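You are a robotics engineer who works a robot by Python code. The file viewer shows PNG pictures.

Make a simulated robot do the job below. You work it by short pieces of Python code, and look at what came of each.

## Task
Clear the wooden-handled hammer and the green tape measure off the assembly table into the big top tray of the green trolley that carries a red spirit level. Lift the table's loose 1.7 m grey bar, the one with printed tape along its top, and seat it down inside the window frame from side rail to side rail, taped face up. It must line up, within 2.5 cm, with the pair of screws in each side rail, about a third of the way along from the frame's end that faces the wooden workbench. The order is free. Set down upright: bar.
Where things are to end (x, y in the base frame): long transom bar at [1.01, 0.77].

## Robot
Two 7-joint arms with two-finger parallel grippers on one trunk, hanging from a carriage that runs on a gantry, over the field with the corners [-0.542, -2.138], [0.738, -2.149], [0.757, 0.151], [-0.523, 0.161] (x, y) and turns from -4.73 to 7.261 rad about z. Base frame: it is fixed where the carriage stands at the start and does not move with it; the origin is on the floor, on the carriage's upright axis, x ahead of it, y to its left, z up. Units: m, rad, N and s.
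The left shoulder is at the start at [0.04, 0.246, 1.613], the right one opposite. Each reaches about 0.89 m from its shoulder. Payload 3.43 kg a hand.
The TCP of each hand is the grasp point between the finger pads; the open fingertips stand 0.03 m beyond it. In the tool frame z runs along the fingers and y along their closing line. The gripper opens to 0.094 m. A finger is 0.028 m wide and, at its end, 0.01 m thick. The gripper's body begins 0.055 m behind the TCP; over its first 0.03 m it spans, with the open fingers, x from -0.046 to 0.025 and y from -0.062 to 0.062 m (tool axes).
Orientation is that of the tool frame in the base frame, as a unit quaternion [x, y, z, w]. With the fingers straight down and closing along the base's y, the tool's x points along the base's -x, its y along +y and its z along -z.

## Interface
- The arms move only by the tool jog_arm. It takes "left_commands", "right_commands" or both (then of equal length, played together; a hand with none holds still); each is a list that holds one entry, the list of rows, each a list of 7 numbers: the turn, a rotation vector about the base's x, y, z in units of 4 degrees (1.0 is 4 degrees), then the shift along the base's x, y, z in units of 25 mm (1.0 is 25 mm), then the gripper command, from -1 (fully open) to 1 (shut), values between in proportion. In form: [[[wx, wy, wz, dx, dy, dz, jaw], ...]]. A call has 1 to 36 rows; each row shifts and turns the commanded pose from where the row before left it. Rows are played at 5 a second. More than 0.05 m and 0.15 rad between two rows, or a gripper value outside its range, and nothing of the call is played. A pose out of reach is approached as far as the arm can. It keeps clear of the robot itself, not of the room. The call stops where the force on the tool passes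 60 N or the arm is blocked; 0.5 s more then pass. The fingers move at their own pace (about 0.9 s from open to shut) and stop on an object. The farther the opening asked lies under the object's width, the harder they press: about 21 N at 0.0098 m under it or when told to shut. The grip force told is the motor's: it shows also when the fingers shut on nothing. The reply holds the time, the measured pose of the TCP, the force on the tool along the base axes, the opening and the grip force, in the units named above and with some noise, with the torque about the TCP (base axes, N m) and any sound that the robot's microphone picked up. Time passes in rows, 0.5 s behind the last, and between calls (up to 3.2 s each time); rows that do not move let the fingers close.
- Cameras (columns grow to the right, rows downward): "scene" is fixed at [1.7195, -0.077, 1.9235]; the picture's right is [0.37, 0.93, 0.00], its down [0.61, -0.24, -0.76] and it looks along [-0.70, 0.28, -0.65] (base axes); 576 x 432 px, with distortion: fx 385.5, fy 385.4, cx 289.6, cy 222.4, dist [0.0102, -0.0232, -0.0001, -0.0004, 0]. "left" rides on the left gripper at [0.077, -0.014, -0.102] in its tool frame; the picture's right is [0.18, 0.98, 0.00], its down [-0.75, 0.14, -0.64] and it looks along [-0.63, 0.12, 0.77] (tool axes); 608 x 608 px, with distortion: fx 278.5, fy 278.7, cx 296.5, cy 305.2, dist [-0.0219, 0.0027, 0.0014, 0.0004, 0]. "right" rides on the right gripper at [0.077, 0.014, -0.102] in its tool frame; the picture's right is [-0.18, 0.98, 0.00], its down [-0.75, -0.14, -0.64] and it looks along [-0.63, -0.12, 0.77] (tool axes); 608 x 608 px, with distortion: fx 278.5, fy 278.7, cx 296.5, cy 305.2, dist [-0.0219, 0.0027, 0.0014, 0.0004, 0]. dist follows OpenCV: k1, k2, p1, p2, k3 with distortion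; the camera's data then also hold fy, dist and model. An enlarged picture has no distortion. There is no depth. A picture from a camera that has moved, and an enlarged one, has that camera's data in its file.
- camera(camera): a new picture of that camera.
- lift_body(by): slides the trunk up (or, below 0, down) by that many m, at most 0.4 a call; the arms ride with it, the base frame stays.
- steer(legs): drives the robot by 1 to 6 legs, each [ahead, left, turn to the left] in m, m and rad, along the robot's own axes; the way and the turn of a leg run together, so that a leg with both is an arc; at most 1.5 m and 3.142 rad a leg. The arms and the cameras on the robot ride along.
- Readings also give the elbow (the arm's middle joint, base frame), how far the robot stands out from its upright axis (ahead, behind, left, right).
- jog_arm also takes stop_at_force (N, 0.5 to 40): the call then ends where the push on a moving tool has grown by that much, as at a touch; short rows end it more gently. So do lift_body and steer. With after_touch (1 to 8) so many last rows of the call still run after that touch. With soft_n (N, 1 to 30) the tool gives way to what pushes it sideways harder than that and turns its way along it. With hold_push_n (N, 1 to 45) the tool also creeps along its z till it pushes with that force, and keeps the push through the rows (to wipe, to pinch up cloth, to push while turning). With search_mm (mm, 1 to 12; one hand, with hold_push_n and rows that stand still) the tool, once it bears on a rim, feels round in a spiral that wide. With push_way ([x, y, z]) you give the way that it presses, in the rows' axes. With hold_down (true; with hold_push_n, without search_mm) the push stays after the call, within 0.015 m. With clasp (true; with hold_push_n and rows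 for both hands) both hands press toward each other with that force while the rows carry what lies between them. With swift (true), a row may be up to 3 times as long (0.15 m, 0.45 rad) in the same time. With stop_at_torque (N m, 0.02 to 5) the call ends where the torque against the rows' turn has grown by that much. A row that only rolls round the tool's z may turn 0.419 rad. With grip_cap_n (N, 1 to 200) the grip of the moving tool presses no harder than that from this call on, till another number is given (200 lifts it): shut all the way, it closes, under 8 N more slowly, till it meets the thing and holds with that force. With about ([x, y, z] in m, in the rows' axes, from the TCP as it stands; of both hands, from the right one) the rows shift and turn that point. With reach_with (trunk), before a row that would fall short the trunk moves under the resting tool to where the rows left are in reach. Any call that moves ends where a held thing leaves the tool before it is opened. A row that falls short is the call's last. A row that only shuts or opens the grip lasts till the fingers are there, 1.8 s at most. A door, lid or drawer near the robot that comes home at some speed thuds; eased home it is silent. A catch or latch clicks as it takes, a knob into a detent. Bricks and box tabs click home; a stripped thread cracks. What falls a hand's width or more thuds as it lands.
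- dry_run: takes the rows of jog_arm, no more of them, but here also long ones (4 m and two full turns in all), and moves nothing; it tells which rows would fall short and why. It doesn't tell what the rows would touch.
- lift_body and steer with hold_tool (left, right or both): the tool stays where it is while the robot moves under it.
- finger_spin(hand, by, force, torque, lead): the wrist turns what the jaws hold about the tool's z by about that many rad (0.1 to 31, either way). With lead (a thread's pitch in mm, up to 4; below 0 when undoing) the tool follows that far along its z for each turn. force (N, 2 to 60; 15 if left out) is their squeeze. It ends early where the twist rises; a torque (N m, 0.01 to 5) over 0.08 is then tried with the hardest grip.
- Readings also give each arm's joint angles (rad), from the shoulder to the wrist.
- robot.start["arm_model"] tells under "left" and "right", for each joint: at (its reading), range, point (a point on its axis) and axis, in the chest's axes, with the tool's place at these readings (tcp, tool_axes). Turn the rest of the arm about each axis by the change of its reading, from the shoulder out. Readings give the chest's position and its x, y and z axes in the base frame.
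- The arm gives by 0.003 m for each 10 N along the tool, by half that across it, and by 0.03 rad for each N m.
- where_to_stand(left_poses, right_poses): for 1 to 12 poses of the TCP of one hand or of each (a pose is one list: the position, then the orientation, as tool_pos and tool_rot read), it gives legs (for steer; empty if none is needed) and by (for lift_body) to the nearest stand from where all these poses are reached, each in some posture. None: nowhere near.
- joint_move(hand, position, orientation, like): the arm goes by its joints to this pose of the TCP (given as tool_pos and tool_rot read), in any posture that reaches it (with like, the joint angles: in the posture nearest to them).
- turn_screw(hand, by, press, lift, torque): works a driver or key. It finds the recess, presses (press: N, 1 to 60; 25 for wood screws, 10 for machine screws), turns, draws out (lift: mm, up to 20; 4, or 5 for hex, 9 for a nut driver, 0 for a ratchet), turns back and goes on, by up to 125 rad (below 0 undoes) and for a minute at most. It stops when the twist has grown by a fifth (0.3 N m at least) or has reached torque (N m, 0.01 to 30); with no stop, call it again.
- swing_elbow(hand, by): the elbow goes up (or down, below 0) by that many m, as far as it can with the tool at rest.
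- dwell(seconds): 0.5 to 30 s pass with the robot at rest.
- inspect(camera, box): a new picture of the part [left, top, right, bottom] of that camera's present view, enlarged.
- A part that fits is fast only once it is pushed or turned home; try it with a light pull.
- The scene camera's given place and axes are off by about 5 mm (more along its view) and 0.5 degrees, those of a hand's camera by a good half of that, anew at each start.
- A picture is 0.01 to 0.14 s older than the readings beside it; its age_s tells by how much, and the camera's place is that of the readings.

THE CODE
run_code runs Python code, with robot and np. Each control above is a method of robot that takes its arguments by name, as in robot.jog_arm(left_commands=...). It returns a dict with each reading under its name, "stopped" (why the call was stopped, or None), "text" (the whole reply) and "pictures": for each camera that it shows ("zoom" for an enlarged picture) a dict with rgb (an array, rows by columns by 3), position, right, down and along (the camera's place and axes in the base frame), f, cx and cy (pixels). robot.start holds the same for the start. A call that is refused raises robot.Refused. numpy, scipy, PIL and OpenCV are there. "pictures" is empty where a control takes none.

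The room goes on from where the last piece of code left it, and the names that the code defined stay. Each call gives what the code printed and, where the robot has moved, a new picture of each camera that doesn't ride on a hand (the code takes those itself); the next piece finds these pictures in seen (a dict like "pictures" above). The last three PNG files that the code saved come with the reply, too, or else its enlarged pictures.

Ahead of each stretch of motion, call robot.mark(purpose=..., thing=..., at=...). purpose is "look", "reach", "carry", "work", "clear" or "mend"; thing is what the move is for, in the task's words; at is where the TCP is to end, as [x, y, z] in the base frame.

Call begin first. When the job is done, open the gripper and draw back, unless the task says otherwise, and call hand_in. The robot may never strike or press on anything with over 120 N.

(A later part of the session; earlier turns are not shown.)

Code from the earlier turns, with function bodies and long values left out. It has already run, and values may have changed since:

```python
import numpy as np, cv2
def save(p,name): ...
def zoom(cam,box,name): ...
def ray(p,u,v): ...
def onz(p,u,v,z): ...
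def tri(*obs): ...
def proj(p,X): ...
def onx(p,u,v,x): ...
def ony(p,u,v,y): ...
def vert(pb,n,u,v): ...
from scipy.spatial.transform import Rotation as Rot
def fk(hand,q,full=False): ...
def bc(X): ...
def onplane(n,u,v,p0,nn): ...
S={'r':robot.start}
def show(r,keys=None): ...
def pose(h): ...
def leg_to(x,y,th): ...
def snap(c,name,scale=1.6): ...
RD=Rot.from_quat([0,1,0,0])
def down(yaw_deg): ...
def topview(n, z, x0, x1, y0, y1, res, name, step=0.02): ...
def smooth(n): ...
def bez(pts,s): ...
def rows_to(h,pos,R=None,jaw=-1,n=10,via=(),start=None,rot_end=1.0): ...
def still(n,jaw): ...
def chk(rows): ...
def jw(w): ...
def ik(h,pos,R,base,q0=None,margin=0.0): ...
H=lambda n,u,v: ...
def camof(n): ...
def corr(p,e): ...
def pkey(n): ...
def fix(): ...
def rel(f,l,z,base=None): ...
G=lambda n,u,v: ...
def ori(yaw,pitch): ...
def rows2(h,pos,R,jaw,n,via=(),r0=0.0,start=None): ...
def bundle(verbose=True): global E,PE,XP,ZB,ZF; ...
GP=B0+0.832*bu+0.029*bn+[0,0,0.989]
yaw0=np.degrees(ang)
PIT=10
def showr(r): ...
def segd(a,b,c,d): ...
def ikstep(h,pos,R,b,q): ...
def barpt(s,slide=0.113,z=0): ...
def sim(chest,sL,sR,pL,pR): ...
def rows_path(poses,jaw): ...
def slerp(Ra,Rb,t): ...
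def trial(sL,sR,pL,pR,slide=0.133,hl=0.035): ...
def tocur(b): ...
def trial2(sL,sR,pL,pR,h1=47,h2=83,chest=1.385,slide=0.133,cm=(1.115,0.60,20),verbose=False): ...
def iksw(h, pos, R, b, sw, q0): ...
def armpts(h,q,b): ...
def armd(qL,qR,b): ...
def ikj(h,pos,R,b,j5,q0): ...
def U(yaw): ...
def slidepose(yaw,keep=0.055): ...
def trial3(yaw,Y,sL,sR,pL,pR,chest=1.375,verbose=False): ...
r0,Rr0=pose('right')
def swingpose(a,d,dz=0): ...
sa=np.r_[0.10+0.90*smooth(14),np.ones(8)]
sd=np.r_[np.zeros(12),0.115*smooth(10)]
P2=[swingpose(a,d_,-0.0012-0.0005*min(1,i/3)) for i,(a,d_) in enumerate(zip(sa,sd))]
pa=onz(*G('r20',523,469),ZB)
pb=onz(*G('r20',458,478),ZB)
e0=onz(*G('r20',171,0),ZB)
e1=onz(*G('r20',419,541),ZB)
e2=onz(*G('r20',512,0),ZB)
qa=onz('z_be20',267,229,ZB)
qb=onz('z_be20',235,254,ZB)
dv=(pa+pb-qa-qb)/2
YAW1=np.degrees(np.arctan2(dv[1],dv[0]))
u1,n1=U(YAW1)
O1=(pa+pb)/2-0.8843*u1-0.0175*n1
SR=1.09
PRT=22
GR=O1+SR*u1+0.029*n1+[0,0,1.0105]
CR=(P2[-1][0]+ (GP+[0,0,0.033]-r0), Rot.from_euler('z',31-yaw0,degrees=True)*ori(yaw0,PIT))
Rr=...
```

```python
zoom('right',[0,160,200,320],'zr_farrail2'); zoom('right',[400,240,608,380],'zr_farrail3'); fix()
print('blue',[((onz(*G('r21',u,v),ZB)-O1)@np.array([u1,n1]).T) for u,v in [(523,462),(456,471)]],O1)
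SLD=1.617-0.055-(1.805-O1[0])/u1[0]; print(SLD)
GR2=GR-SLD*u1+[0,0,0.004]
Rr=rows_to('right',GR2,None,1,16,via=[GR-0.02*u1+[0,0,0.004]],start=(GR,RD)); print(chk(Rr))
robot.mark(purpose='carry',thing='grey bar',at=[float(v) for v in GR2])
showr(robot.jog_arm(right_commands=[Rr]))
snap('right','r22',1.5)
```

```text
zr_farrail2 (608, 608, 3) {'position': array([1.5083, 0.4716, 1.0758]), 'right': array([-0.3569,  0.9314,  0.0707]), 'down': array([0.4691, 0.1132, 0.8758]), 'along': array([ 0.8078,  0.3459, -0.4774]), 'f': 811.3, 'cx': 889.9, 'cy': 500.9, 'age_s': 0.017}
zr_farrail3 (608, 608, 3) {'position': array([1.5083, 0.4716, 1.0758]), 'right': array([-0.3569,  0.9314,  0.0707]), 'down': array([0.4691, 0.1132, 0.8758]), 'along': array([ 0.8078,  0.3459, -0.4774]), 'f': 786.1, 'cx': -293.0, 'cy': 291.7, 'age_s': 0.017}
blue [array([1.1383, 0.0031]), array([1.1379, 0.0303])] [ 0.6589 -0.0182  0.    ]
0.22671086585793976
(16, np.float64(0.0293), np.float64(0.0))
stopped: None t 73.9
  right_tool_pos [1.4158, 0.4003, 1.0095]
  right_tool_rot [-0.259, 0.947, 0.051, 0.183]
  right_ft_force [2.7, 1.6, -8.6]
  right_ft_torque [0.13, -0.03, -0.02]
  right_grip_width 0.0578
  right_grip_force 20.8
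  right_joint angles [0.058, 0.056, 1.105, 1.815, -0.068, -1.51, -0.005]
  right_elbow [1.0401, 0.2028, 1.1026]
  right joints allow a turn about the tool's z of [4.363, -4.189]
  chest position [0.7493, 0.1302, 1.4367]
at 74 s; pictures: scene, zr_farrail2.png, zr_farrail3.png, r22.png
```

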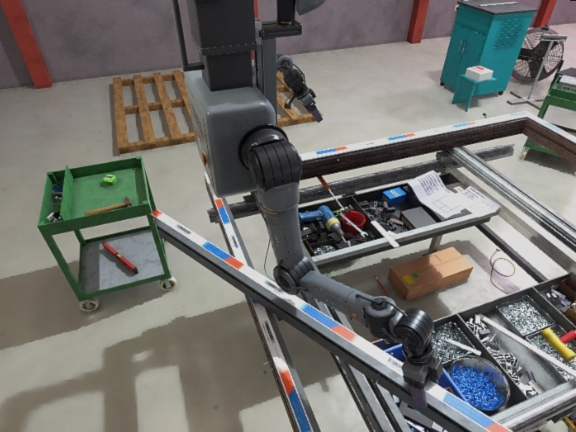

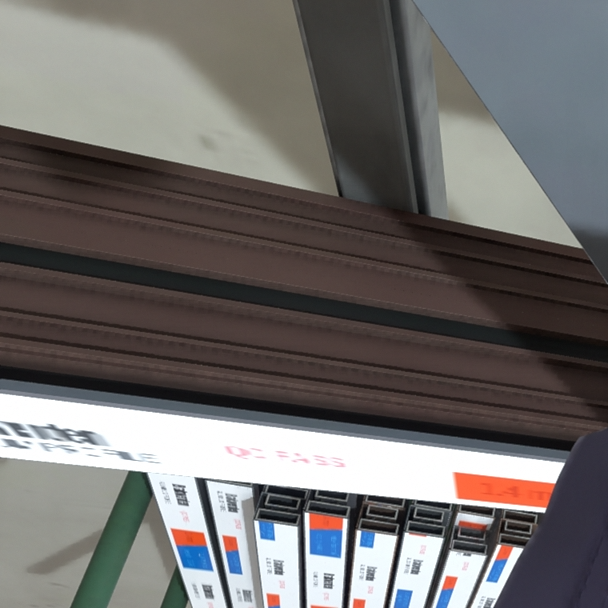

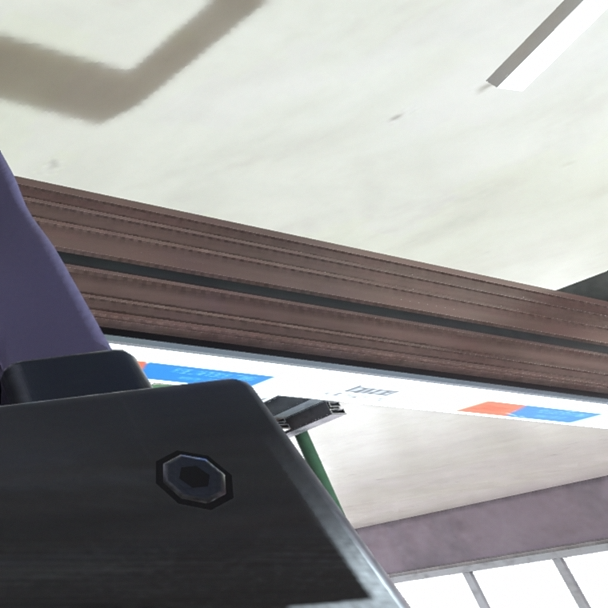

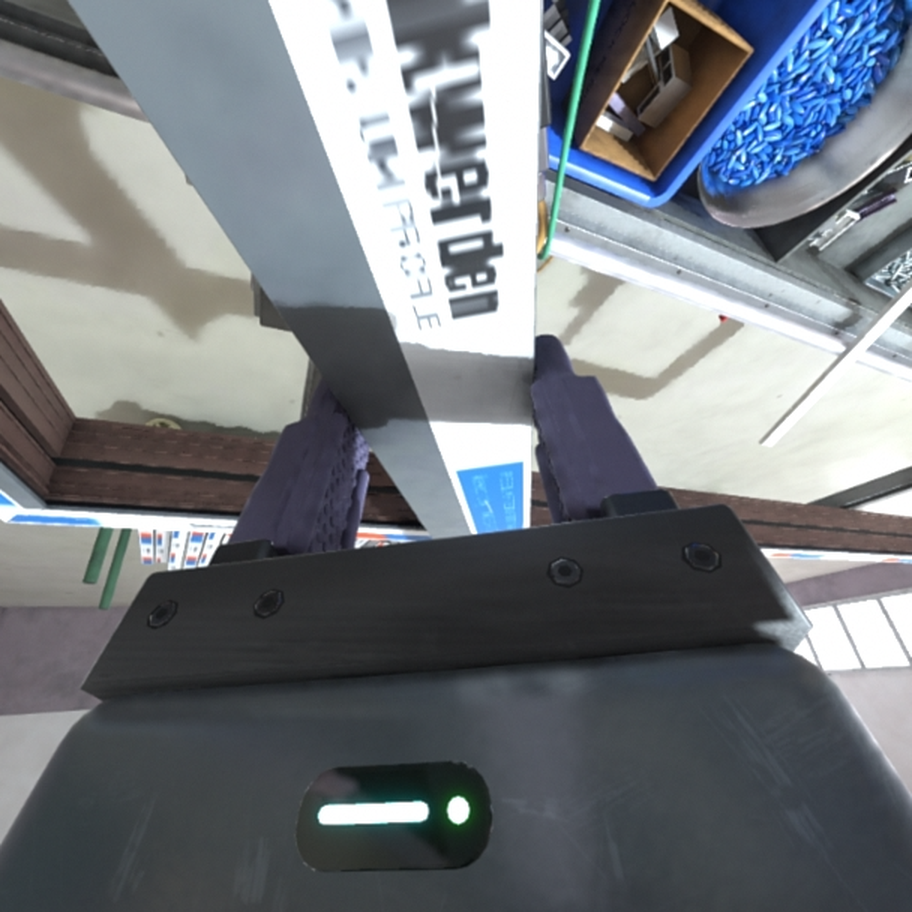

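```python
fix()
print('far foot',[onz(n,u,v,0.8015) for n,u,v in [('zr_farrail2',0,125),('zr_farrail2',300,188),('zr_farrail2',580,247),('zr_farrail3',20,177),('zr_farrail3',300,236),('zr_farrail3',550,289)]])
print('far top',[onz(n,u,v,ZF) for n,u,v in [('zr_farrail2',0,385),('zr_farrail2',300,421),('zr_farrail2',560,453)]],'tape',[onz(n,u,v,ZF) for n,u,v in [('zr_farrail2',0,395),('zr_farrail2',300,431),('zr_farrail2',560,462)]])
O2=O1-(SLD-0.002)*u1; SL=0.48; PLT=12
GL=O2+SL*u1+0.029*n1+[0,0,1.0085]; print(O2,GL,O2+0.831*u1+0.029*n1)
robot.mark(purpose='reach',thing='grey bar',at=[float(v) for v in GL])
leg=leg_to(0.748,-0.19,np.radians(90)); print(leg)
show(robot.steer(legs=[leg],hold_tool='right'))
if S['r']['stopped'] is None and S['r']['robot x, y, heading'][1]<-0.16:
    show(robot.lift_body(by=-0.06,hold_tool='right'))
snap('right','r23',1.5)
```

```text
far foot [array([1.7921, 0.2698, 0.8015]), array([1.7924, 0.3583, 0.8015]), array([1.7928, 0.4603, 0.8015]), array([1.7959, 0.8074, 0.8015]), array([1.7972, 1.0611, 0.8015]), array([1.7993, 1.3856, 0.8015])]
far top [array([1.8037, 0.2986, 0.8995]), array([1.8029, 0.3789, 0.8995]), array([1.8027, 0.4637, 0.8995])] tape [array([1.8099, 0.2961, 0.8995]), array([1.8098, 0.3775, 0.8995]), array([1.8096, 0.4639, 0.8995])]
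[ 0.466  -0.1335  0.    ] [0.8929 0.0878 1.0085] [1.1941 0.2679 0.    ]
[-0.32170000907157614, -6.723916460791603e-05, -0.00020367320510339404]
stopped: None t 80.7
  left_tool_pos [0.1858, 0.313, 1.1498]
  left_tool_rot [-0.677, 0.684, 0.191, 0.194]
  left_ft_force [0.3, -0.3, 1.0]
  left_ft_torque [0.0, 0.0, 0.0]
  left_grip_width 0.0939
  left_grip_force 0.0
  left_joint angles [0.112, 1.365, -0.084, 1.651, -1.054, -0.218, 1.545]
  left_elbow [0.1724, -0.1116, 1.3684]
  right_tool_pos [1.4162, 0.4022, 1.0107]
  right_tool_rot [-0.261, 0.947, 0.051, 0.18]
  right_ft_force [0.5, -0.3, -5.0]
  right_ft_torque [-0.16, 0.11, -0.07]
  right_grip_width 0.0578
  right_grip_force 20.5
  right_joint angles [0.709, 0.469, 0.311, 0.714, 0.14, -1.197, 0.374]
  right_elbow [1.1564, 0.0676, 1.2336]
  trunk travel left (down, up) [-0.591, 0.19]
  robot x, y, heading [0.7481, -0.1908, 1.572]
  stands out [0.636, 0.094, 0.641, 0.707]
  chest position [0.7471, -0.1886, 1.4388]
  stops so far 1
stopped: None t 82.4
  left_tool_pos [0.1851, 0.3148, 1.0899]
  left_tool_rot [-0.676, 0.684, 0.19, 0.195]
  left_ft_force [-0.2, -0.4, 0.0]
  left_ft_torque [0.04, -0.01, 0.0]
  left_grip_width 0.0939
  left_grip_force 0.1
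  left_joint angles [0.113, 1.367, -0.087, 1.651, -1.052, -0.216, 1.545]
  left_elbow [0.171, -0.1122, 1.3105]
  right_tool_pos [1.4161, 0.4022, 1.0107]
  right_tool_rot [-0.261, 0.947, 0.05, 0.18]
  right_ft_force [-0.2, -4.2, -1.5]
  right_ft_torque [0.04, -0.18, -0.06]
  right_grip_width 0.0578
  right_grip_force 20.8
  right_joint angles [0.691, 0.482, 0.307, 0.895, 0.15, -1.368, 0.36]
  right_elbow [1.1637, 0.0649, 1.1691]
  trunk travel left (down, up) [-0.531, 0.25]
  robot x, y, heading [0.7481, -0.1909, 1.572]
  stands out [0.636, 0.094, 0.641, 0.707]
  chest position [0.7489, -0.1898, 1.3788]
  stops so far 1
at 82 s; pictures: scene, r23.png
```

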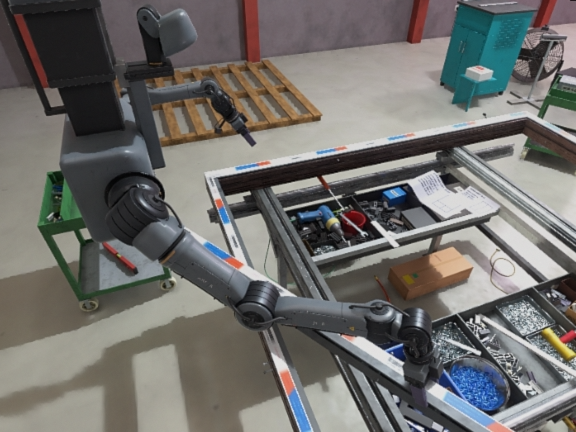

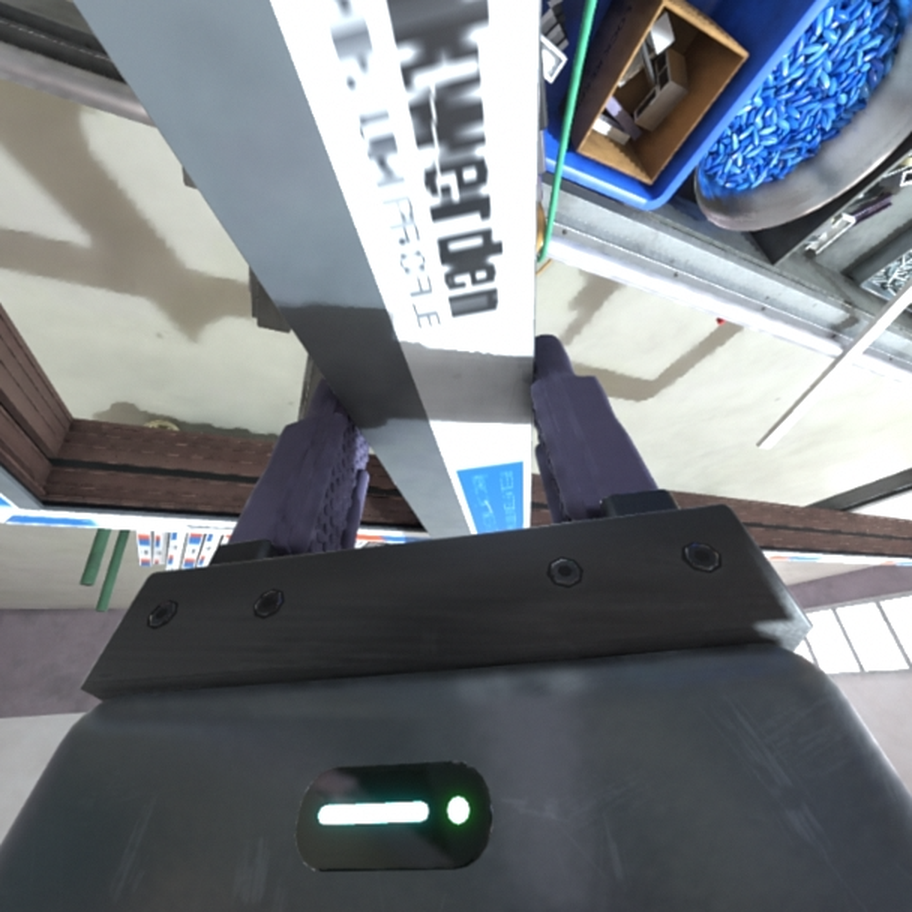

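```python
l0,_=pose('left'); preL=GL+[0,0,0.045]
L=rows_to('left',preL,ori(YAW1,PLT),-1,32,via=[[0.55,0.38,1.10],[0.86,0.17,1.075]],rot_end=0.85)
t_=robot.dry_run(left_commands=[L+[[0,0,0,0,0,-1.8,-1]]])['text']; print(chk(L),t_)
if 'every row' in t_ and chk(L)[1]<0.0499:
    robot.mark(purpose='reach',thing='grey bar',at=[float(v) for v in GL])
    show(robot.jog_arm(left_commands=[L]))
    snap('left','l24',2)
```

```text
(32, np.float64(0.048), np.float64(0.0687)) every row is in reach
stopped: None t 89.2
  left_tool_pos [0.8941, 0.0871, 1.0541]
  left_tool_rot [-0.267, 0.958, 0.029, 0.102]
  left_ft_force [0.2, -1.0, -0.7]
  left_ft_torque [0.0, 0.01, 0.02]
  left_grip_width 0.0939
  left_grip_force 0.0
  left_joint angles [1.585, -0.188, -1.778, 1.874, -1.255, -0.23, 2.585]
  left_elbow [0.595, 0.1787, 1.3781]
  right_tool_pos [1.416, 0.4024, 1.0108]
  right_tool_rot [-0.261, 0.947, 0.05, 0.181]
  right_ft_force [-1.4, -2.8, -0.2]
  right_ft_torque [0.07, 0.23, 0.05]
  right_grip_width 0.0578
  right_grip_force 21.1
  right_joint angles [0.691, 0.483, 0.304, 0.895, 0.15, -1.37, 0.361]
  right_elbow [1.1583, 0.0638, 1.1679]
  left joints allow a turn about the tool's z of [5.76, -0.349]
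  trunk travel left (down, up) [-0.531, 0.25]
  robot x, y, heading [0.7481, -0.1909, 1.573]
  stands out [0.637, 0.094, 0.313, 0.707]
  chest position [0.749, -0.1896, 1.3789]
  stops so far 1
at 89 s; pictures: scene, l24.png
```

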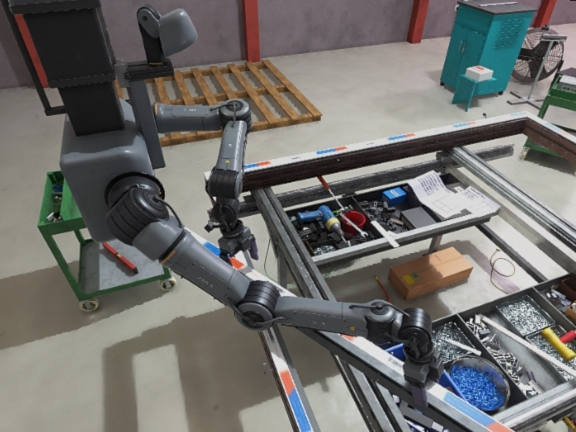

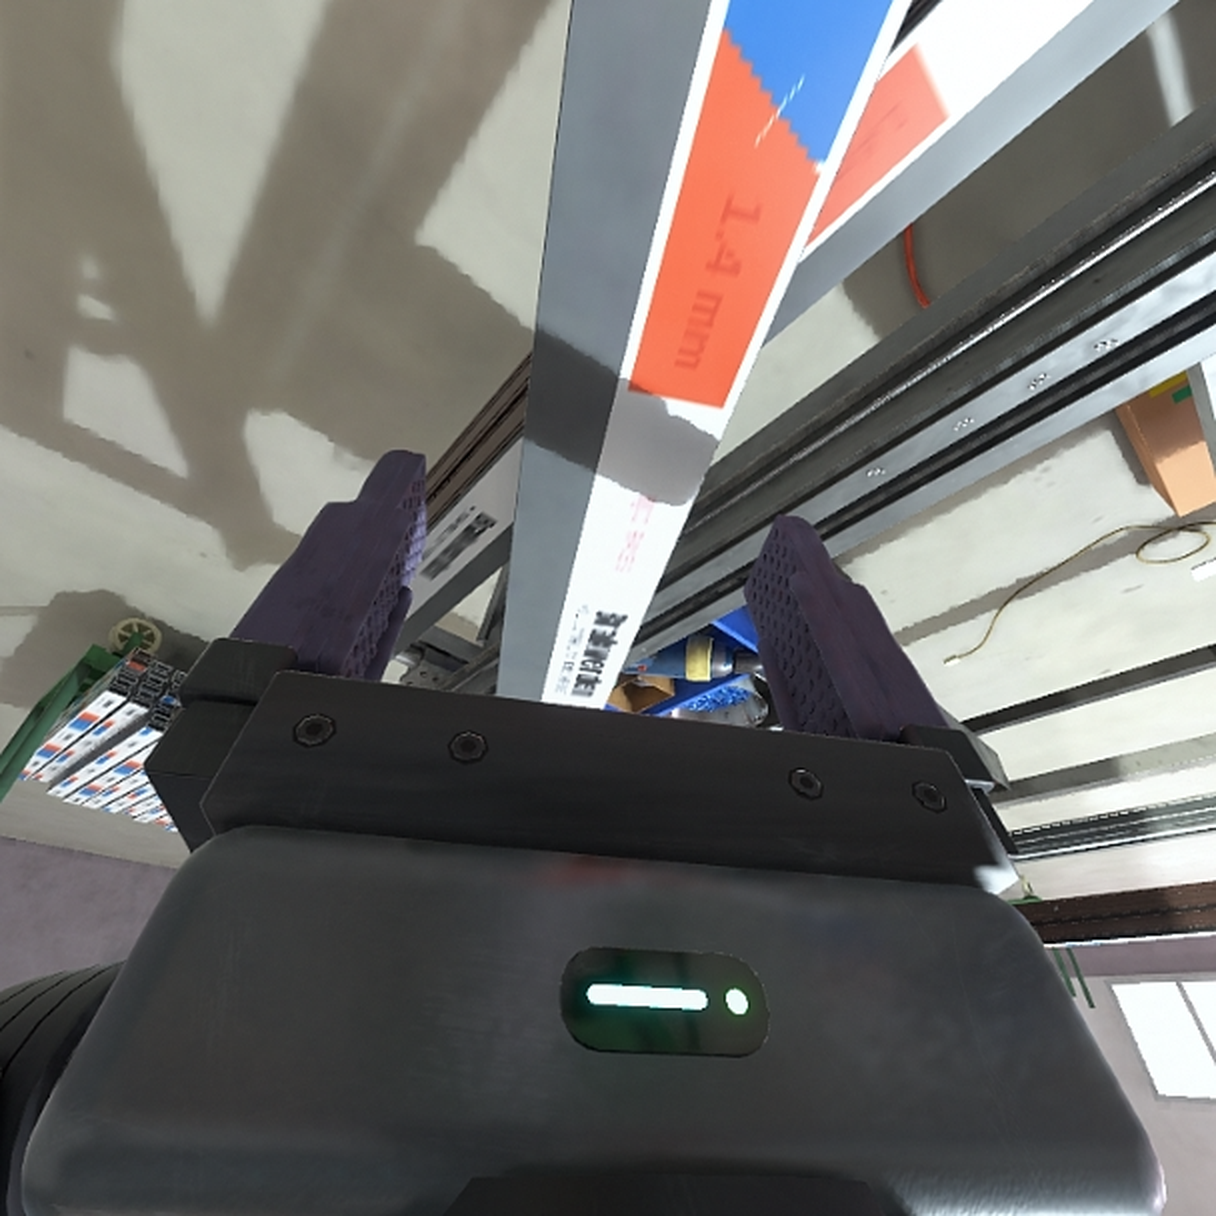

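```python
snap('right','r24',1.5); fix()
def sn(X,O=None): O=O2 if O is None else O; return np.array([(X-O)@u1,(X-O)@n1])
for u,v,l in [(724,408,'p1oa'),(628,390,'p1ob'),(571,0,'+n'),(497,695,'+n'),(912,0,'-n'),(603,709,'-n')]:
    print(l,sn(onz(*H('l24',u,v),ZB)))
for u,v,l in [(523,461,'p3ba'),(456,470,'p3bb'),(74,0,'+n'),(432,539,'+n'),(541,0,'-n')]:
    print(l,sn(onz(*G('r24',u,v),ZB)))
print('tcps',sn(pose('left')[0]),sn(pose('right')[0]))
print('table screws seen by left',[onz(*H('l24',u,v),0.801) for u,v in [(1105,346),(1038,381),(963,424)]],XP['ts1'],XP['ts2'],XP['ts3'])
print('end rail orange',onz(*H('l24',917,43),ZF),onz(*H('l24',948,118),ZF),onz('zr_barend',361,135,ZF),onz('zr_barend',434,126,ZF))
```

```text
p1oa [0.4617 0.0013]
p1ob [0.462 0.029]
+n [0.3918 0.0562]
+n [0.6421 0.0553]
-n [ 0.3802 -0.0016]
-n [ 0.6431 -0.0011]
p3ba [1.1405 0.0003]
p3bb [1.1402 0.028 ]
+n [0.9953 0.055 ]
+n [1.2278 0.0559]
-n [ 1.0069 -0.0033]
tcps [0.4807 0.0303] [1.0904 0.0274]
table screws seen by left [array([0.7407, 0.3469, 0.801 ]), array([0.7757, 0.3431, 0.801 ]), array([0.8205, 0.3413, 0.801 ])] [0.7399 0.3468 0.8014] [0.7745 0.3443 0.8008] [0.8189 0.3419 0.8008]
end rail orange [0.776  0.1021 0.8995] [0.7772 0.1269 0.8995] [0.7742 0.1022 0.8995] [0.7747 0.1268 0.8995]
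at 89 s; pictures: r24.png
```

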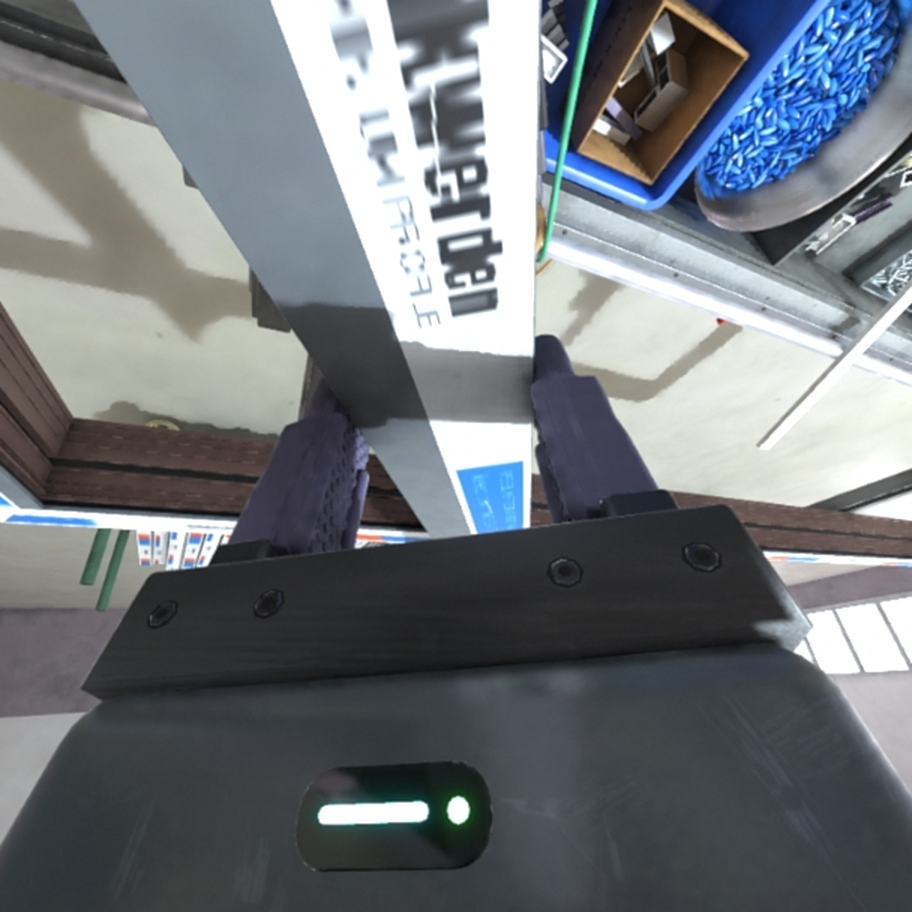

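```python
GL2=GL-0.003*n1+[0,0,-0.0003]
robot.mark(purpose='reach',thing='grey bar',at=[float(v) for v in GL2])
def show2(r):
    S['r']=r; print('stopped:',r['stopped'],'t',r.get('t'))
    for k in r:
        if k in('text','pictures','stopped','t','chest axes','stands out','stops so far') or 'allow' in k or 'trunk' in k or 'grip_force' in k: continue
        print(' ',k,r[k])
show2(robot.jog_arm(left_commands=[rows_to('left',GL2,None,-1,5,start=(preL,RD))+still(4,1)]))
snap('left','l25',1.5)
LG0=pose('left');RG0=pose('right')
if S['r']['stopped'] is None and abs(S['r']['left_grip_width']-0.058)<0.0015:
    robot.mark(purpose='carry',thing='grey bar',at=[1.266,0.759,0.917])
    up_=rows_to('left',np.array([0,0,0.03]),None,1,8,start=(np.zeros(3),RD))+still(2,1)
    show2(robot.jog_arm(left_commands=[up_],right_commands=[up_]))
    snap('left','l26',1.5);snap('right','r26',1.5)
```

```text
stopped: None t 92.0
  left_tool_pos [0.8918, 0.0898, 1.0098]
  left_tool_rot [-0.266, 0.958, 0.029, 0.101]
  left_ft_force [-2.1, 4.2, -0.1]
  left_mean force [-1.61, 1.8, 0.54]
  left_ft_torque [-0.27, -0.36, -0.26]
  left_grip_width 0.0578
  left_joint angles [1.508, -0.192, -1.864, 1.817, -1.19, -0.3, 2.515]
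  left_elbow [0.5934, 0.1771, 1.35]
  right_tool_pos [1.4161, 0.4024, 1.0108]
  right_tool_rot [-0.261, 0.947, 0.051, 0.181]
  right_ft_force [0.3, -4.6, 1.0]
  right_mean force [0.15, -2.78, -0.33]
  right_ft_torque [0.42, 0.23, 0.3]
  right_grip_width 0.0578
  right_joint angles [0.689, 0.483, 0.305, 0.895, 0.148, -1.37, 0.361]
  right_elbow [1.1584, 0.0622, 1.1684]
  robot x, y, heading [0.7481, -0.1909, 1.572]
  chest position [0.7489, -0.1894, 1.3789]
stopped: None t 95.0
  left_tool_pos [0.8929, 0.0895, 1.0395]
  left_tool_rot [-0.264, 0.959, 0.026, 0.1]
  left_ft_force [1.3, 0.8, -10.3]
  left_mean force [-0.02, -0.3, -9.67]
  left_ft_torque [-0.1, 0.05, -0.08]
  left_grip_width 0.0578
  left_joint angles [1.553, -0.183, -1.805, 1.847, -1.234, -0.251, 2.543]
  left_elbow [0.5939, 0.1795, 1.3657]
  right_tool_pos [1.4162, 0.4032, 1.042]
  right_tool_rot [-0.262, 0.947, 0.049, 0.179]
  right_ft_force [-1.2, -0.8, -13.9]
  right_mean force [0.14, 0.36, -13.05]
  right_ft_torque [-0.16, -0.03, -0.01]
  right_grip_width 0.0578
  right_joint angles [0.71, 0.499, 0.291, 0.939, 0.152, -1.44, 0.354]
  right_elbow [1.163, 0.0626, 1.1768]
  robot x, y, heading [0.7481, -0.1908, 1.573]
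  chest position [0.7486, -0.1906, 1.38]
at 95 s; pictures: scene, l25.png, l26.png, r26.png
```

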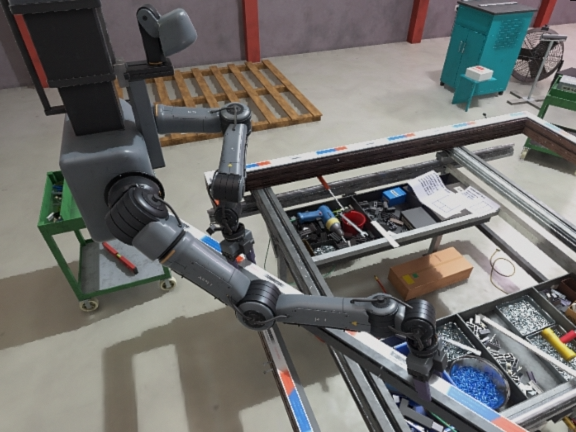

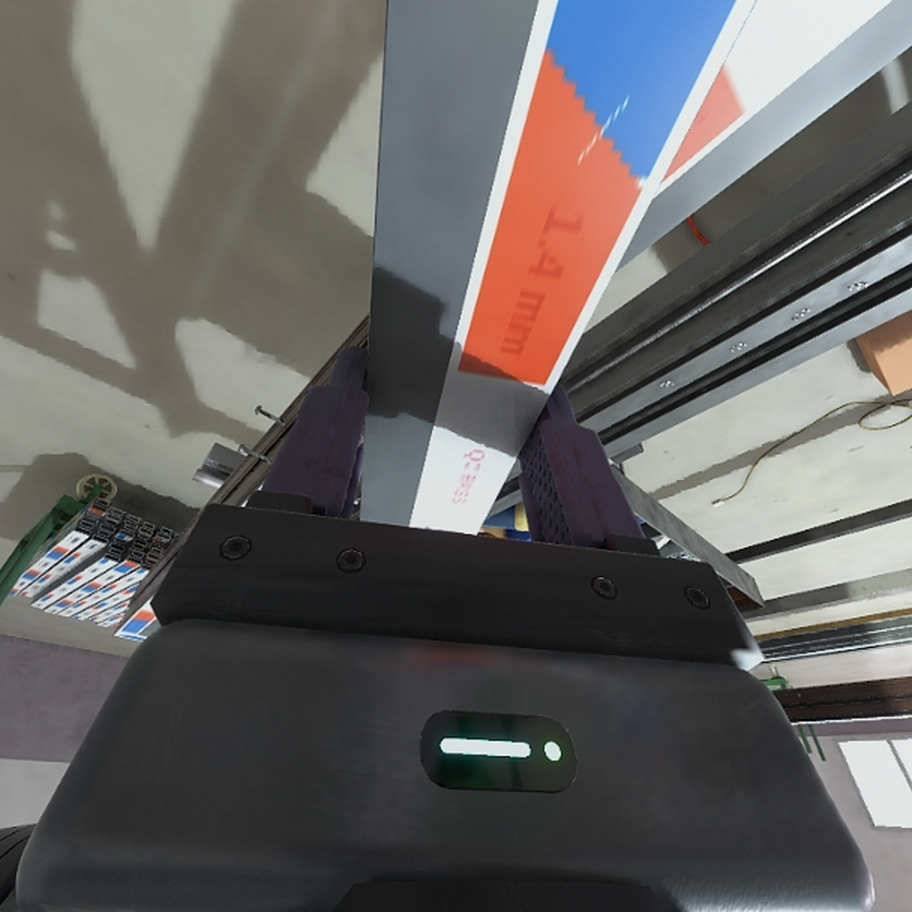

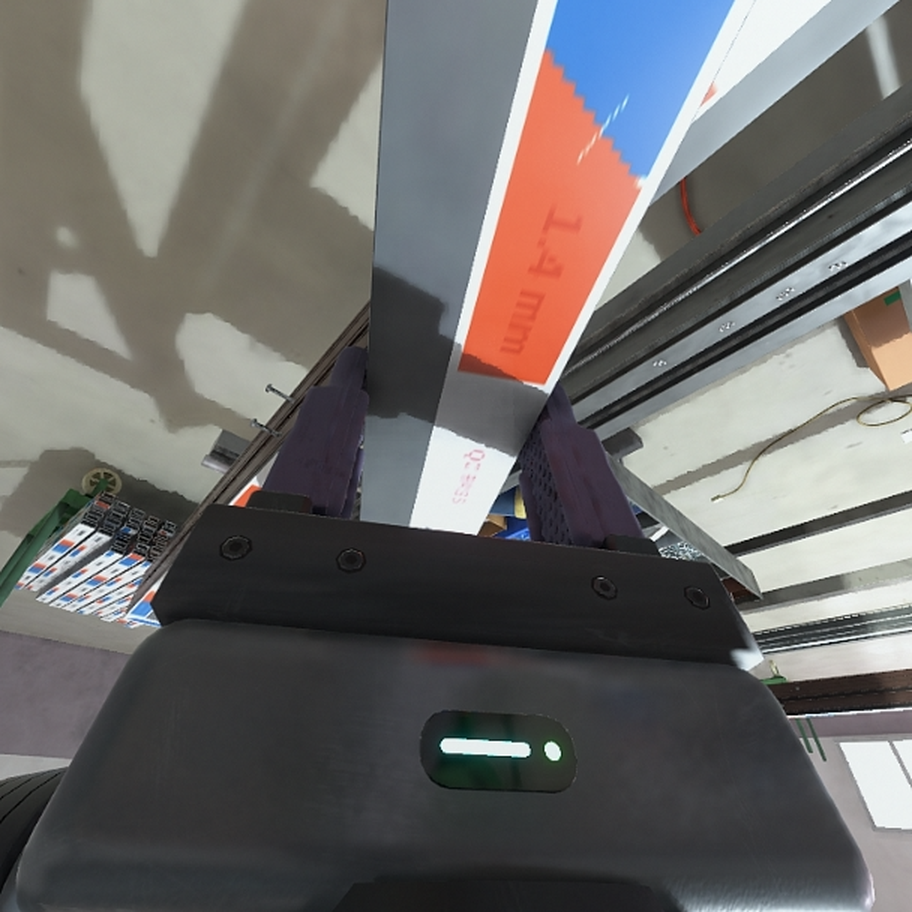

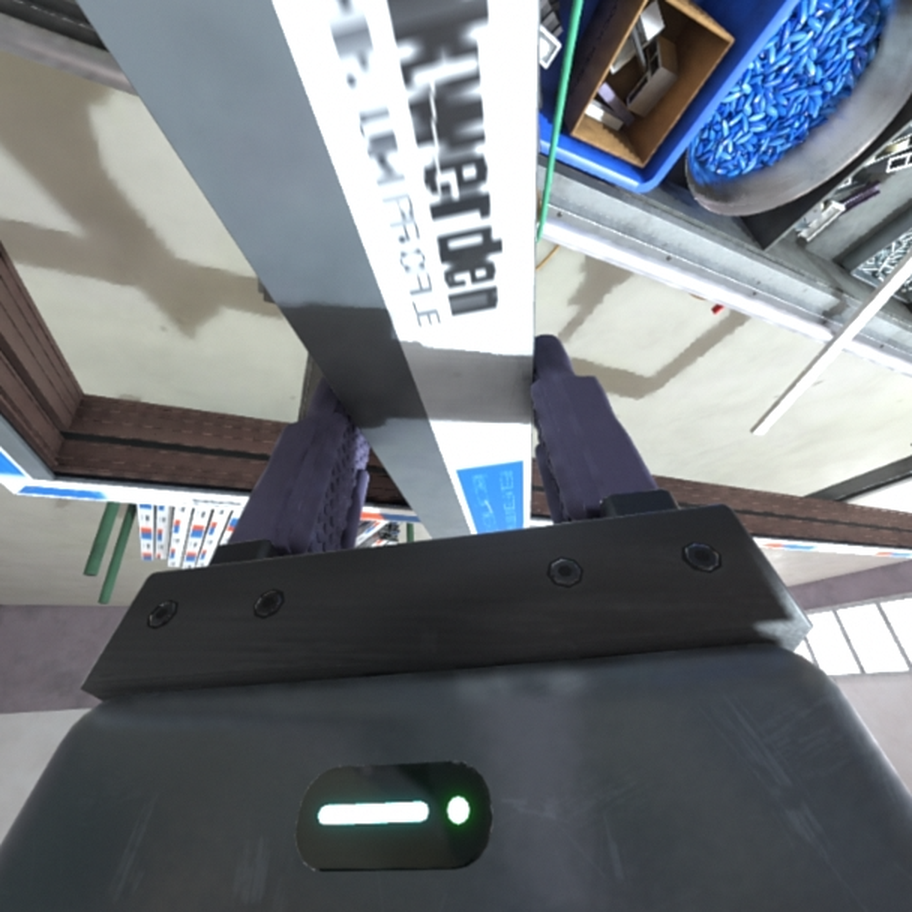

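```python
leg=leg_to(0.748,0.14,1.572); print(leg)
robot.mark(purpose='carry',thing='grey bar',at=[1.266,0.759,0.917])
show2(robot.steer(legs=[leg]))
snap('left','l27',1.5);snap('right','r27',1.5); zoom('scene',[170,205,290,295],'z_be27')
```

```text
[0.3307997040767798, -0.00046357498806183744, -0.0009999999999998899]
stopped: None t 97.6
  left_tool_pos [0.8906, 0.427, 1.0388]
  left_tool_rot [-0.267, 0.958, 0.027, 0.1]
  left_ft_force [1.6, 0.5, -9.7]
  left_ft_torque [-0.08, -0.07, -0.09]
  left_grip_width 0.0578
  left_joint angles [1.552, -0.185, -1.808, 1.845, -1.23, -0.253, 2.541]
  left_elbow [0.5914, 0.5132, 1.3675]
  right_tool_pos [1.4117, 0.742, 1.0412]
  right_tool_rot [-0.264, 0.947, 0.05, 0.179]
  right_ft_force [-2.0, -1.4, -13.2]
  right_ft_torque [-0.16, 0.12, -0.03]
  right_grip_width 0.0578
  right_joint angles [0.709, 0.499, 0.295, 0.939, 0.152, -1.436, 0.353]
  right_elbow [1.1627, 0.4024, 1.1766]
  robot x, y, heading [0.7466, 0.1483, 1.573]
  chest position [0.747, 0.1448, 1.3803]
z_be27 (435, 576, 3) {'position': array([ 1.7195, -0.077 ,  1.9235]), 'right': array([0.3657, 0.9307, 0.    ]), 'down': array([ 0.6084, -0.239 , -0.7568]), 'along': array([-0.7044,  0.2767, -0.6536]), 'f': 1852.4, 'cx': 573.9, 'cy': 85.0, 'age_s': 0.026}
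at 98 s; pictures: scene, l27.png, r27.png, z_be27.png
```

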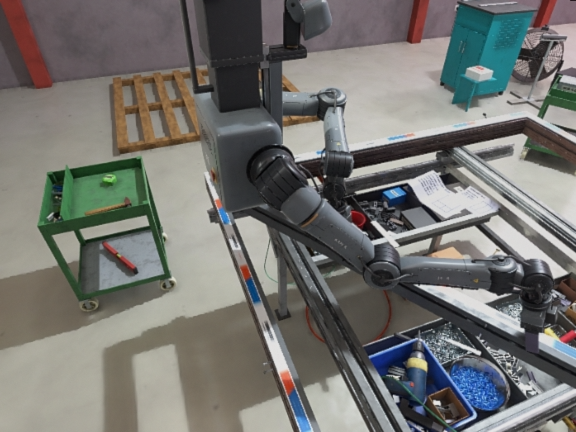

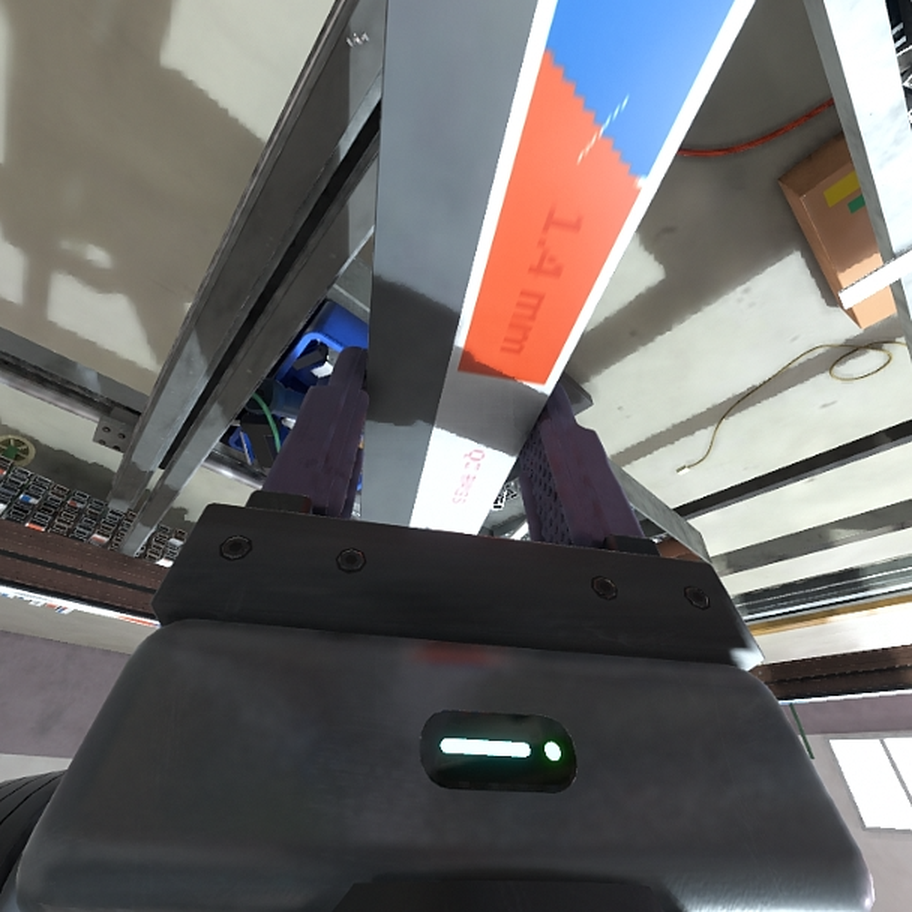

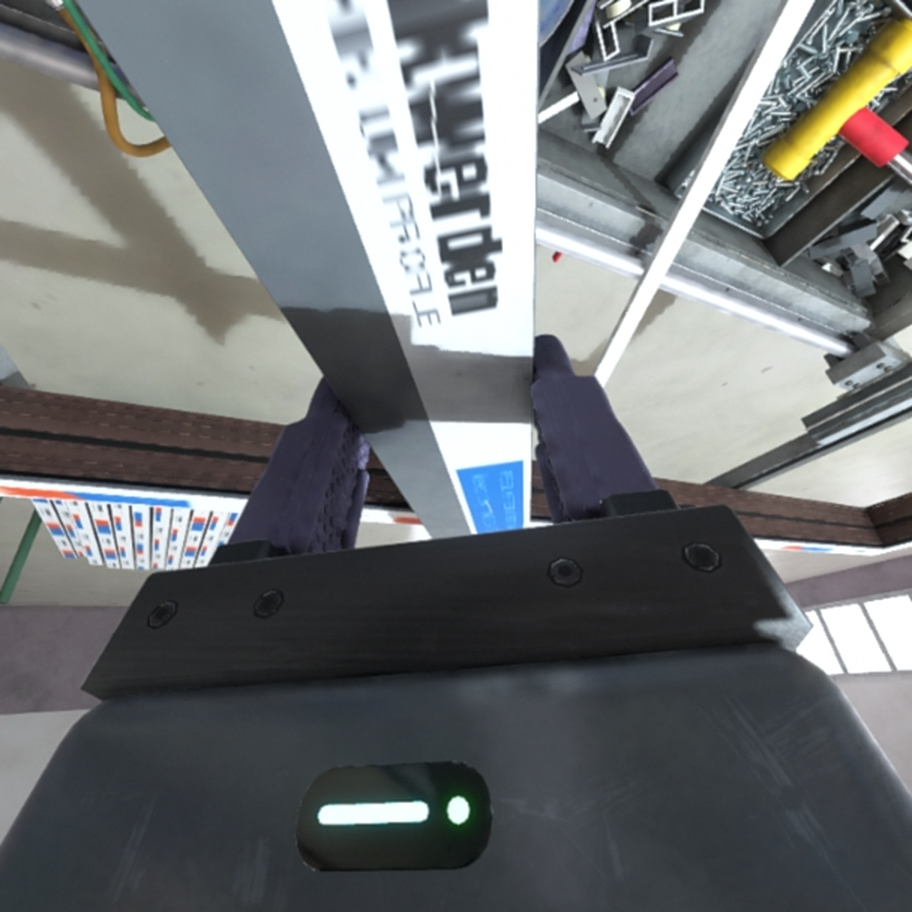

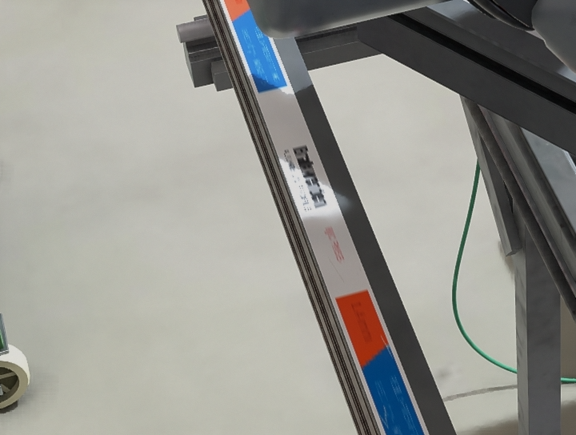

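```python
fix()
oa=onz(*G('l25',545,387),ZB);ob=onz(*G('l25',457,370),ZB)
sLm=0.460+(LG0[0]-(oa+ob)/2)@u1; print('s of left TCP',sLm,'width',np.linalg.norm(oa-ob),'sep',np.linalg.norm((RG0[0]-LG0[0])[:2]))
l0,Rl0=pose('left');r0,Rr0=pose('right')
yawc=np.degrees(np.arctan2(*(r0-l0)[[1,0]])); YAWF=-0.54
xl=0.1755+sLm; LT=np.array([xl,0.7805-0.0094*(xl-0.103)-0.0103,l0[2]]); print(yawc,LT)
m0=l0+(r0-l0)*0.57; Rf=Rot.from_euler('z',YAWF-yawc,degrees=True); m1=LT+Rf.apply(m0-l0)
PL=[];PR=[]
for t in smooth(26):
    Rz=Rot.from_euler('z',(YAWF-yawc)*t,degrees=True); m=m0+(m1-m0)*t
    PL.append((m+Rz.apply(l0-m0),Rz*Rl0));PR.append((m+Rz.apply(r0-m0),Rz*Rr0))
L=rows_path(PL,1);Rr=rows_path(PR,1); dn=[[0,0,0,0,0,-1.05,1]]*5
t_=robot.dry_run(left_commands=[L+dn],right_commands=[Rr+dn])['text']; print(t_,chk(L),chk(Rr),PR[-1][0])
if 'every row' in t_:
    robot.mark(purpose='carry',thing='grey bar',at=[float(PR[-1][0][0]),float(PR[-1][0][1]),0.917])
    show2(robot.jog_arm(left_commands=[L],right_commands=[Rr]))
    snap('left','l28',1.5);snap('right','r28',1.5); zoom('scene',[300,110,396,182],'z_seat28')
```

```text
s of left TCP 0.4783797384721057 width 0.02830476128396414 sep 0.610417275312552
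31.15256323361441 [0.6539 0.765  1.0388]
every row is in reach (26, np.float64(0.0279), np.float64(0.0371)) (26, np.float64(0.0103), np.float64(0.0371)) [1.2628 0.7593 1.0412]
stopped: None t 103.7
  left_tool_pos [0.6549, 0.7631, 1.0391]
  left_tool_rot [0.003, 0.995, -0.005, 0.102]
  left_ft_force [1.4, -0.1, -10.2]
  left_ft_torque [-0.31, -0.11, -0.33]
  left_grip_width 0.0578
  left_joint angles [1.655, 0.19, -2.091, 1.031, -0.998, 0.456, 0.939]
  left_elbow [0.4623, 0.5231, 1.3959]
  right_tool_pos [1.2631, 0.7569, 1.0398]
  right_tool_rot [0.003, 0.983, -0.001, 0.184]
  right_ft_force [-1.0, -0.3, -13.5]
  right_ft_torque [0.04, 0.2, -0.02]
  right_grip_width 0.0578
  right_joint angles [0.726, 0.433, -0.209, 1.044, 0.581, -1.74, 0.89]
  right_elbow [1.13, 0.4169, 1.1715]
  robot x, y, heading [0.7466, 0.1487, 1.573]
  chest position [0.7474, 0.1456, 1.3811]
z_seat28 (435, 576, 3) {'position': array([ 1.7195, -0.077 ,  1.9235]), 'right': array([0.3657, 0.9307, 0.    ]), 'down': array([ 0.6084, -0.239 , -0.7568]), 'along': array([-0.7044,  0.2767, -0.6536]), 'f': 2314.7, 'cx': -62.6, 'cy': 676.0, 'age_s': 0.027}
at 104 s; pictures: scene, l28.png, r28.png, z_seat28.png
```

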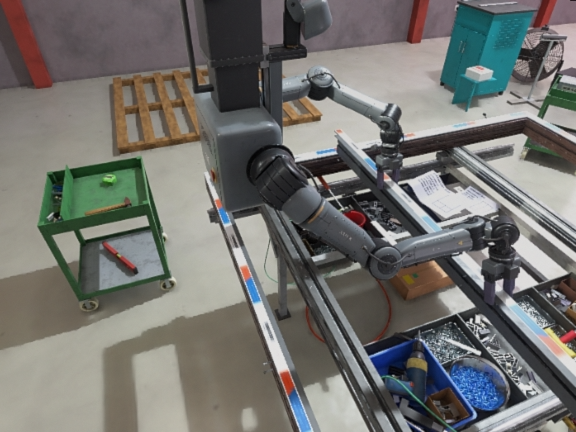

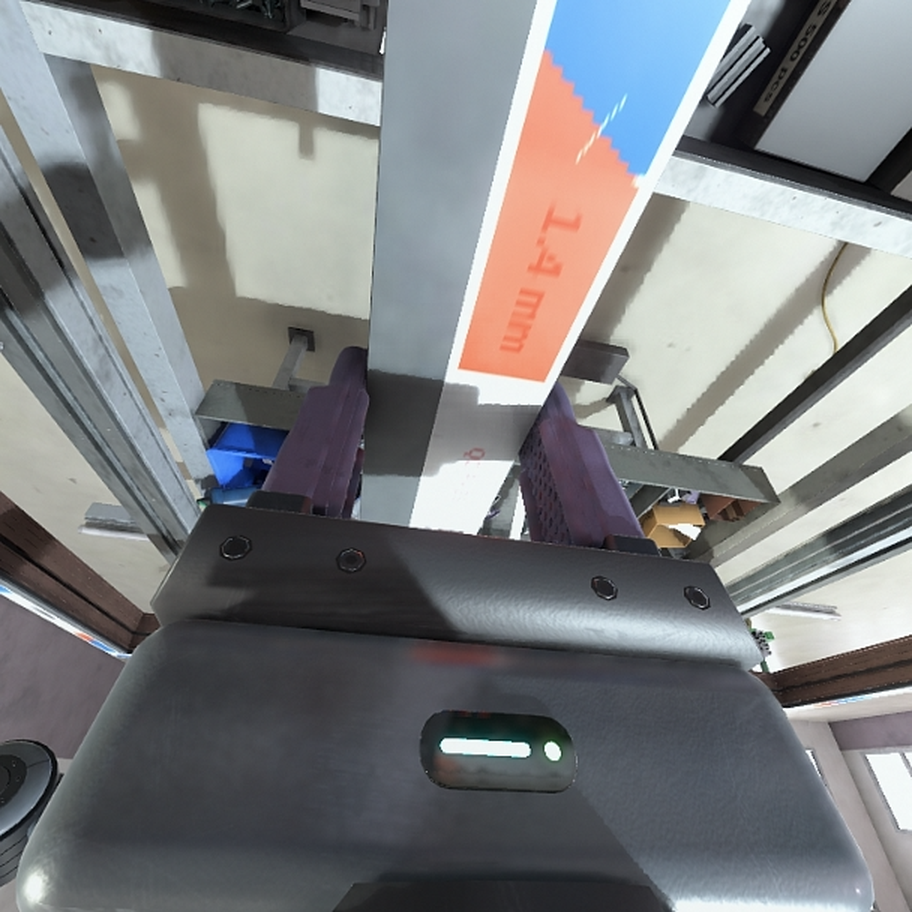

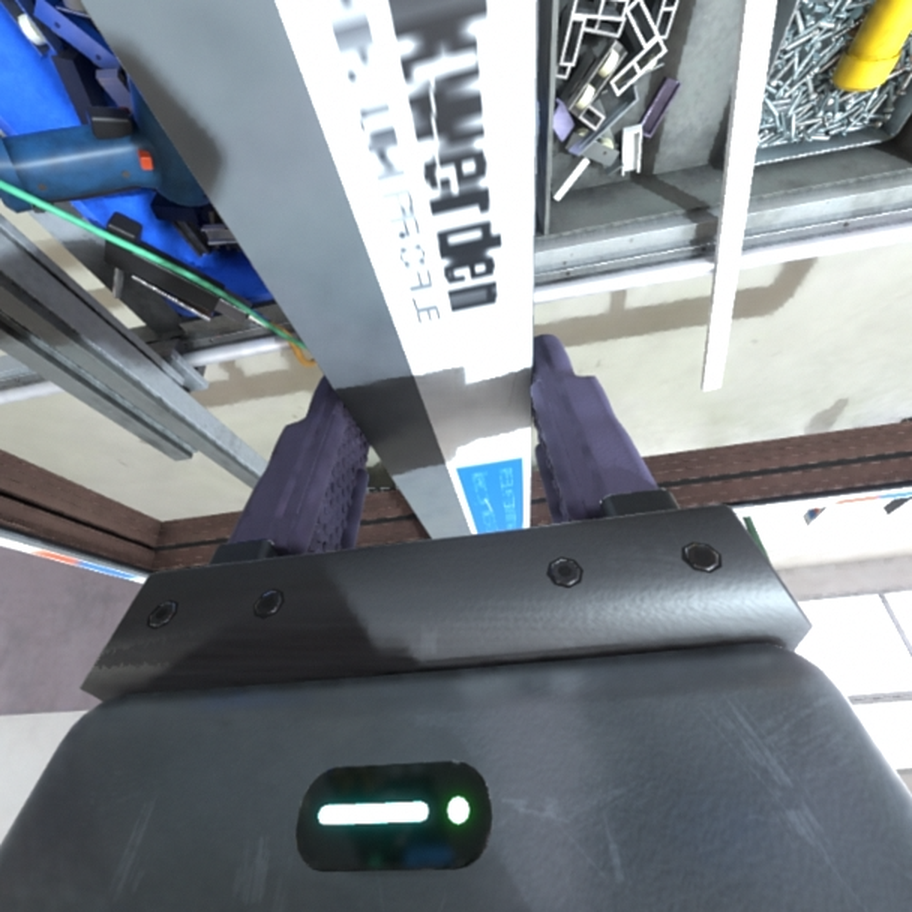

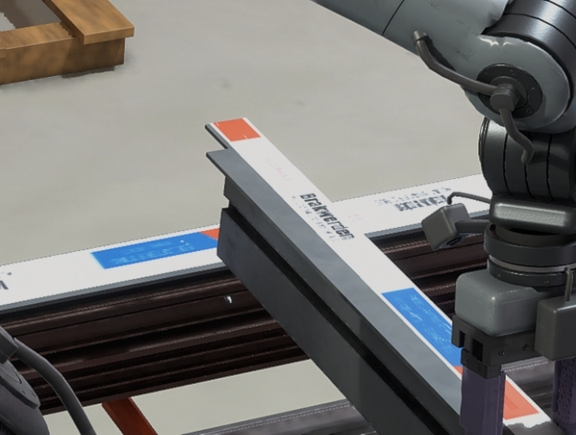

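```python
zoom('scene',[322,122,370,170],'z_seat28b'); fix()
zt=1.0265
print('lip',onz('z_seat28',243,117,zt),onz('z_seat28',205,124,zt),'flange corner',onz('z_seat28',206,153,zt),'bottom corner',onz('z_seat28',217,255,zt-0.0975))
print('rail blue',onz('z_seat28',91,252,ZF),onz('z_seat28',104,269,ZF),XP['b2a'],XP['b2b'])
print('p1 blue start',onz('z_seat28',413,287,1.0263),onz('z_seat28',381,294,1.0263))
print('p1 orange end (left cam)',onz(*G('l28',545,384),1.0258),onz(*G('l28',458,368),1.0258))
print('p3 blue start (right cam)',onz(*G('r28',522,459),1.0250),onz(*G('r28',457,468),1.0250))
print('far foot (right cam)',[onz(*G('r28',u,v),0.8015) for u,v in [(165,521),(240,511),(650,457),(900,421)]])
```

```text
z_seat28b (435, 576, 3) {'position': array([ 1.7195, -0.077 ,  1.9235]), 'right': array([0.3657, 0.9307, 0.    ]), 'down': array([ 0.6084, -0.239 , -0.7568]), 'along': array([-0.7044,  0.2767, -0.6536]), 'f': 3497.8, 'cx': -223.7, 'cy': 910.8, 'age_s': 0.027}
lip [0.1768 0.7925 1.0265] [0.1768 0.7577 1.0265] flange corner [0.2218 0.7367 1.0265] bottom corner [0.2218 0.7553 0.929 ]
rail blue [0.1344 0.6806 0.8995] [0.1642 0.6795 0.8995] [0.1348 0.6796 0.8996] [0.1649 0.6794 0.8996]
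p1 blue start [0.4613 0.7893 1.0263] [0.4615 0.7623 1.0263]
p1 orange end (left cam) [0.6365 0.7891 1.0258] [0.6361 0.7614 1.0258]
p3 blue start (right cam) [1.314  0.7831 1.025 ] [1.3139 0.7563 1.025 ]
far foot (right cam) [array([1.7924, 0.1442, 0.8015]), array([1.7932, 0.2984, 0.8015]), array([1.7991, 1.0129, 0.8015]), array([1.7909, 1.3768, 0.8015])]
at 104 s; pictures: z_seat28b.png
```

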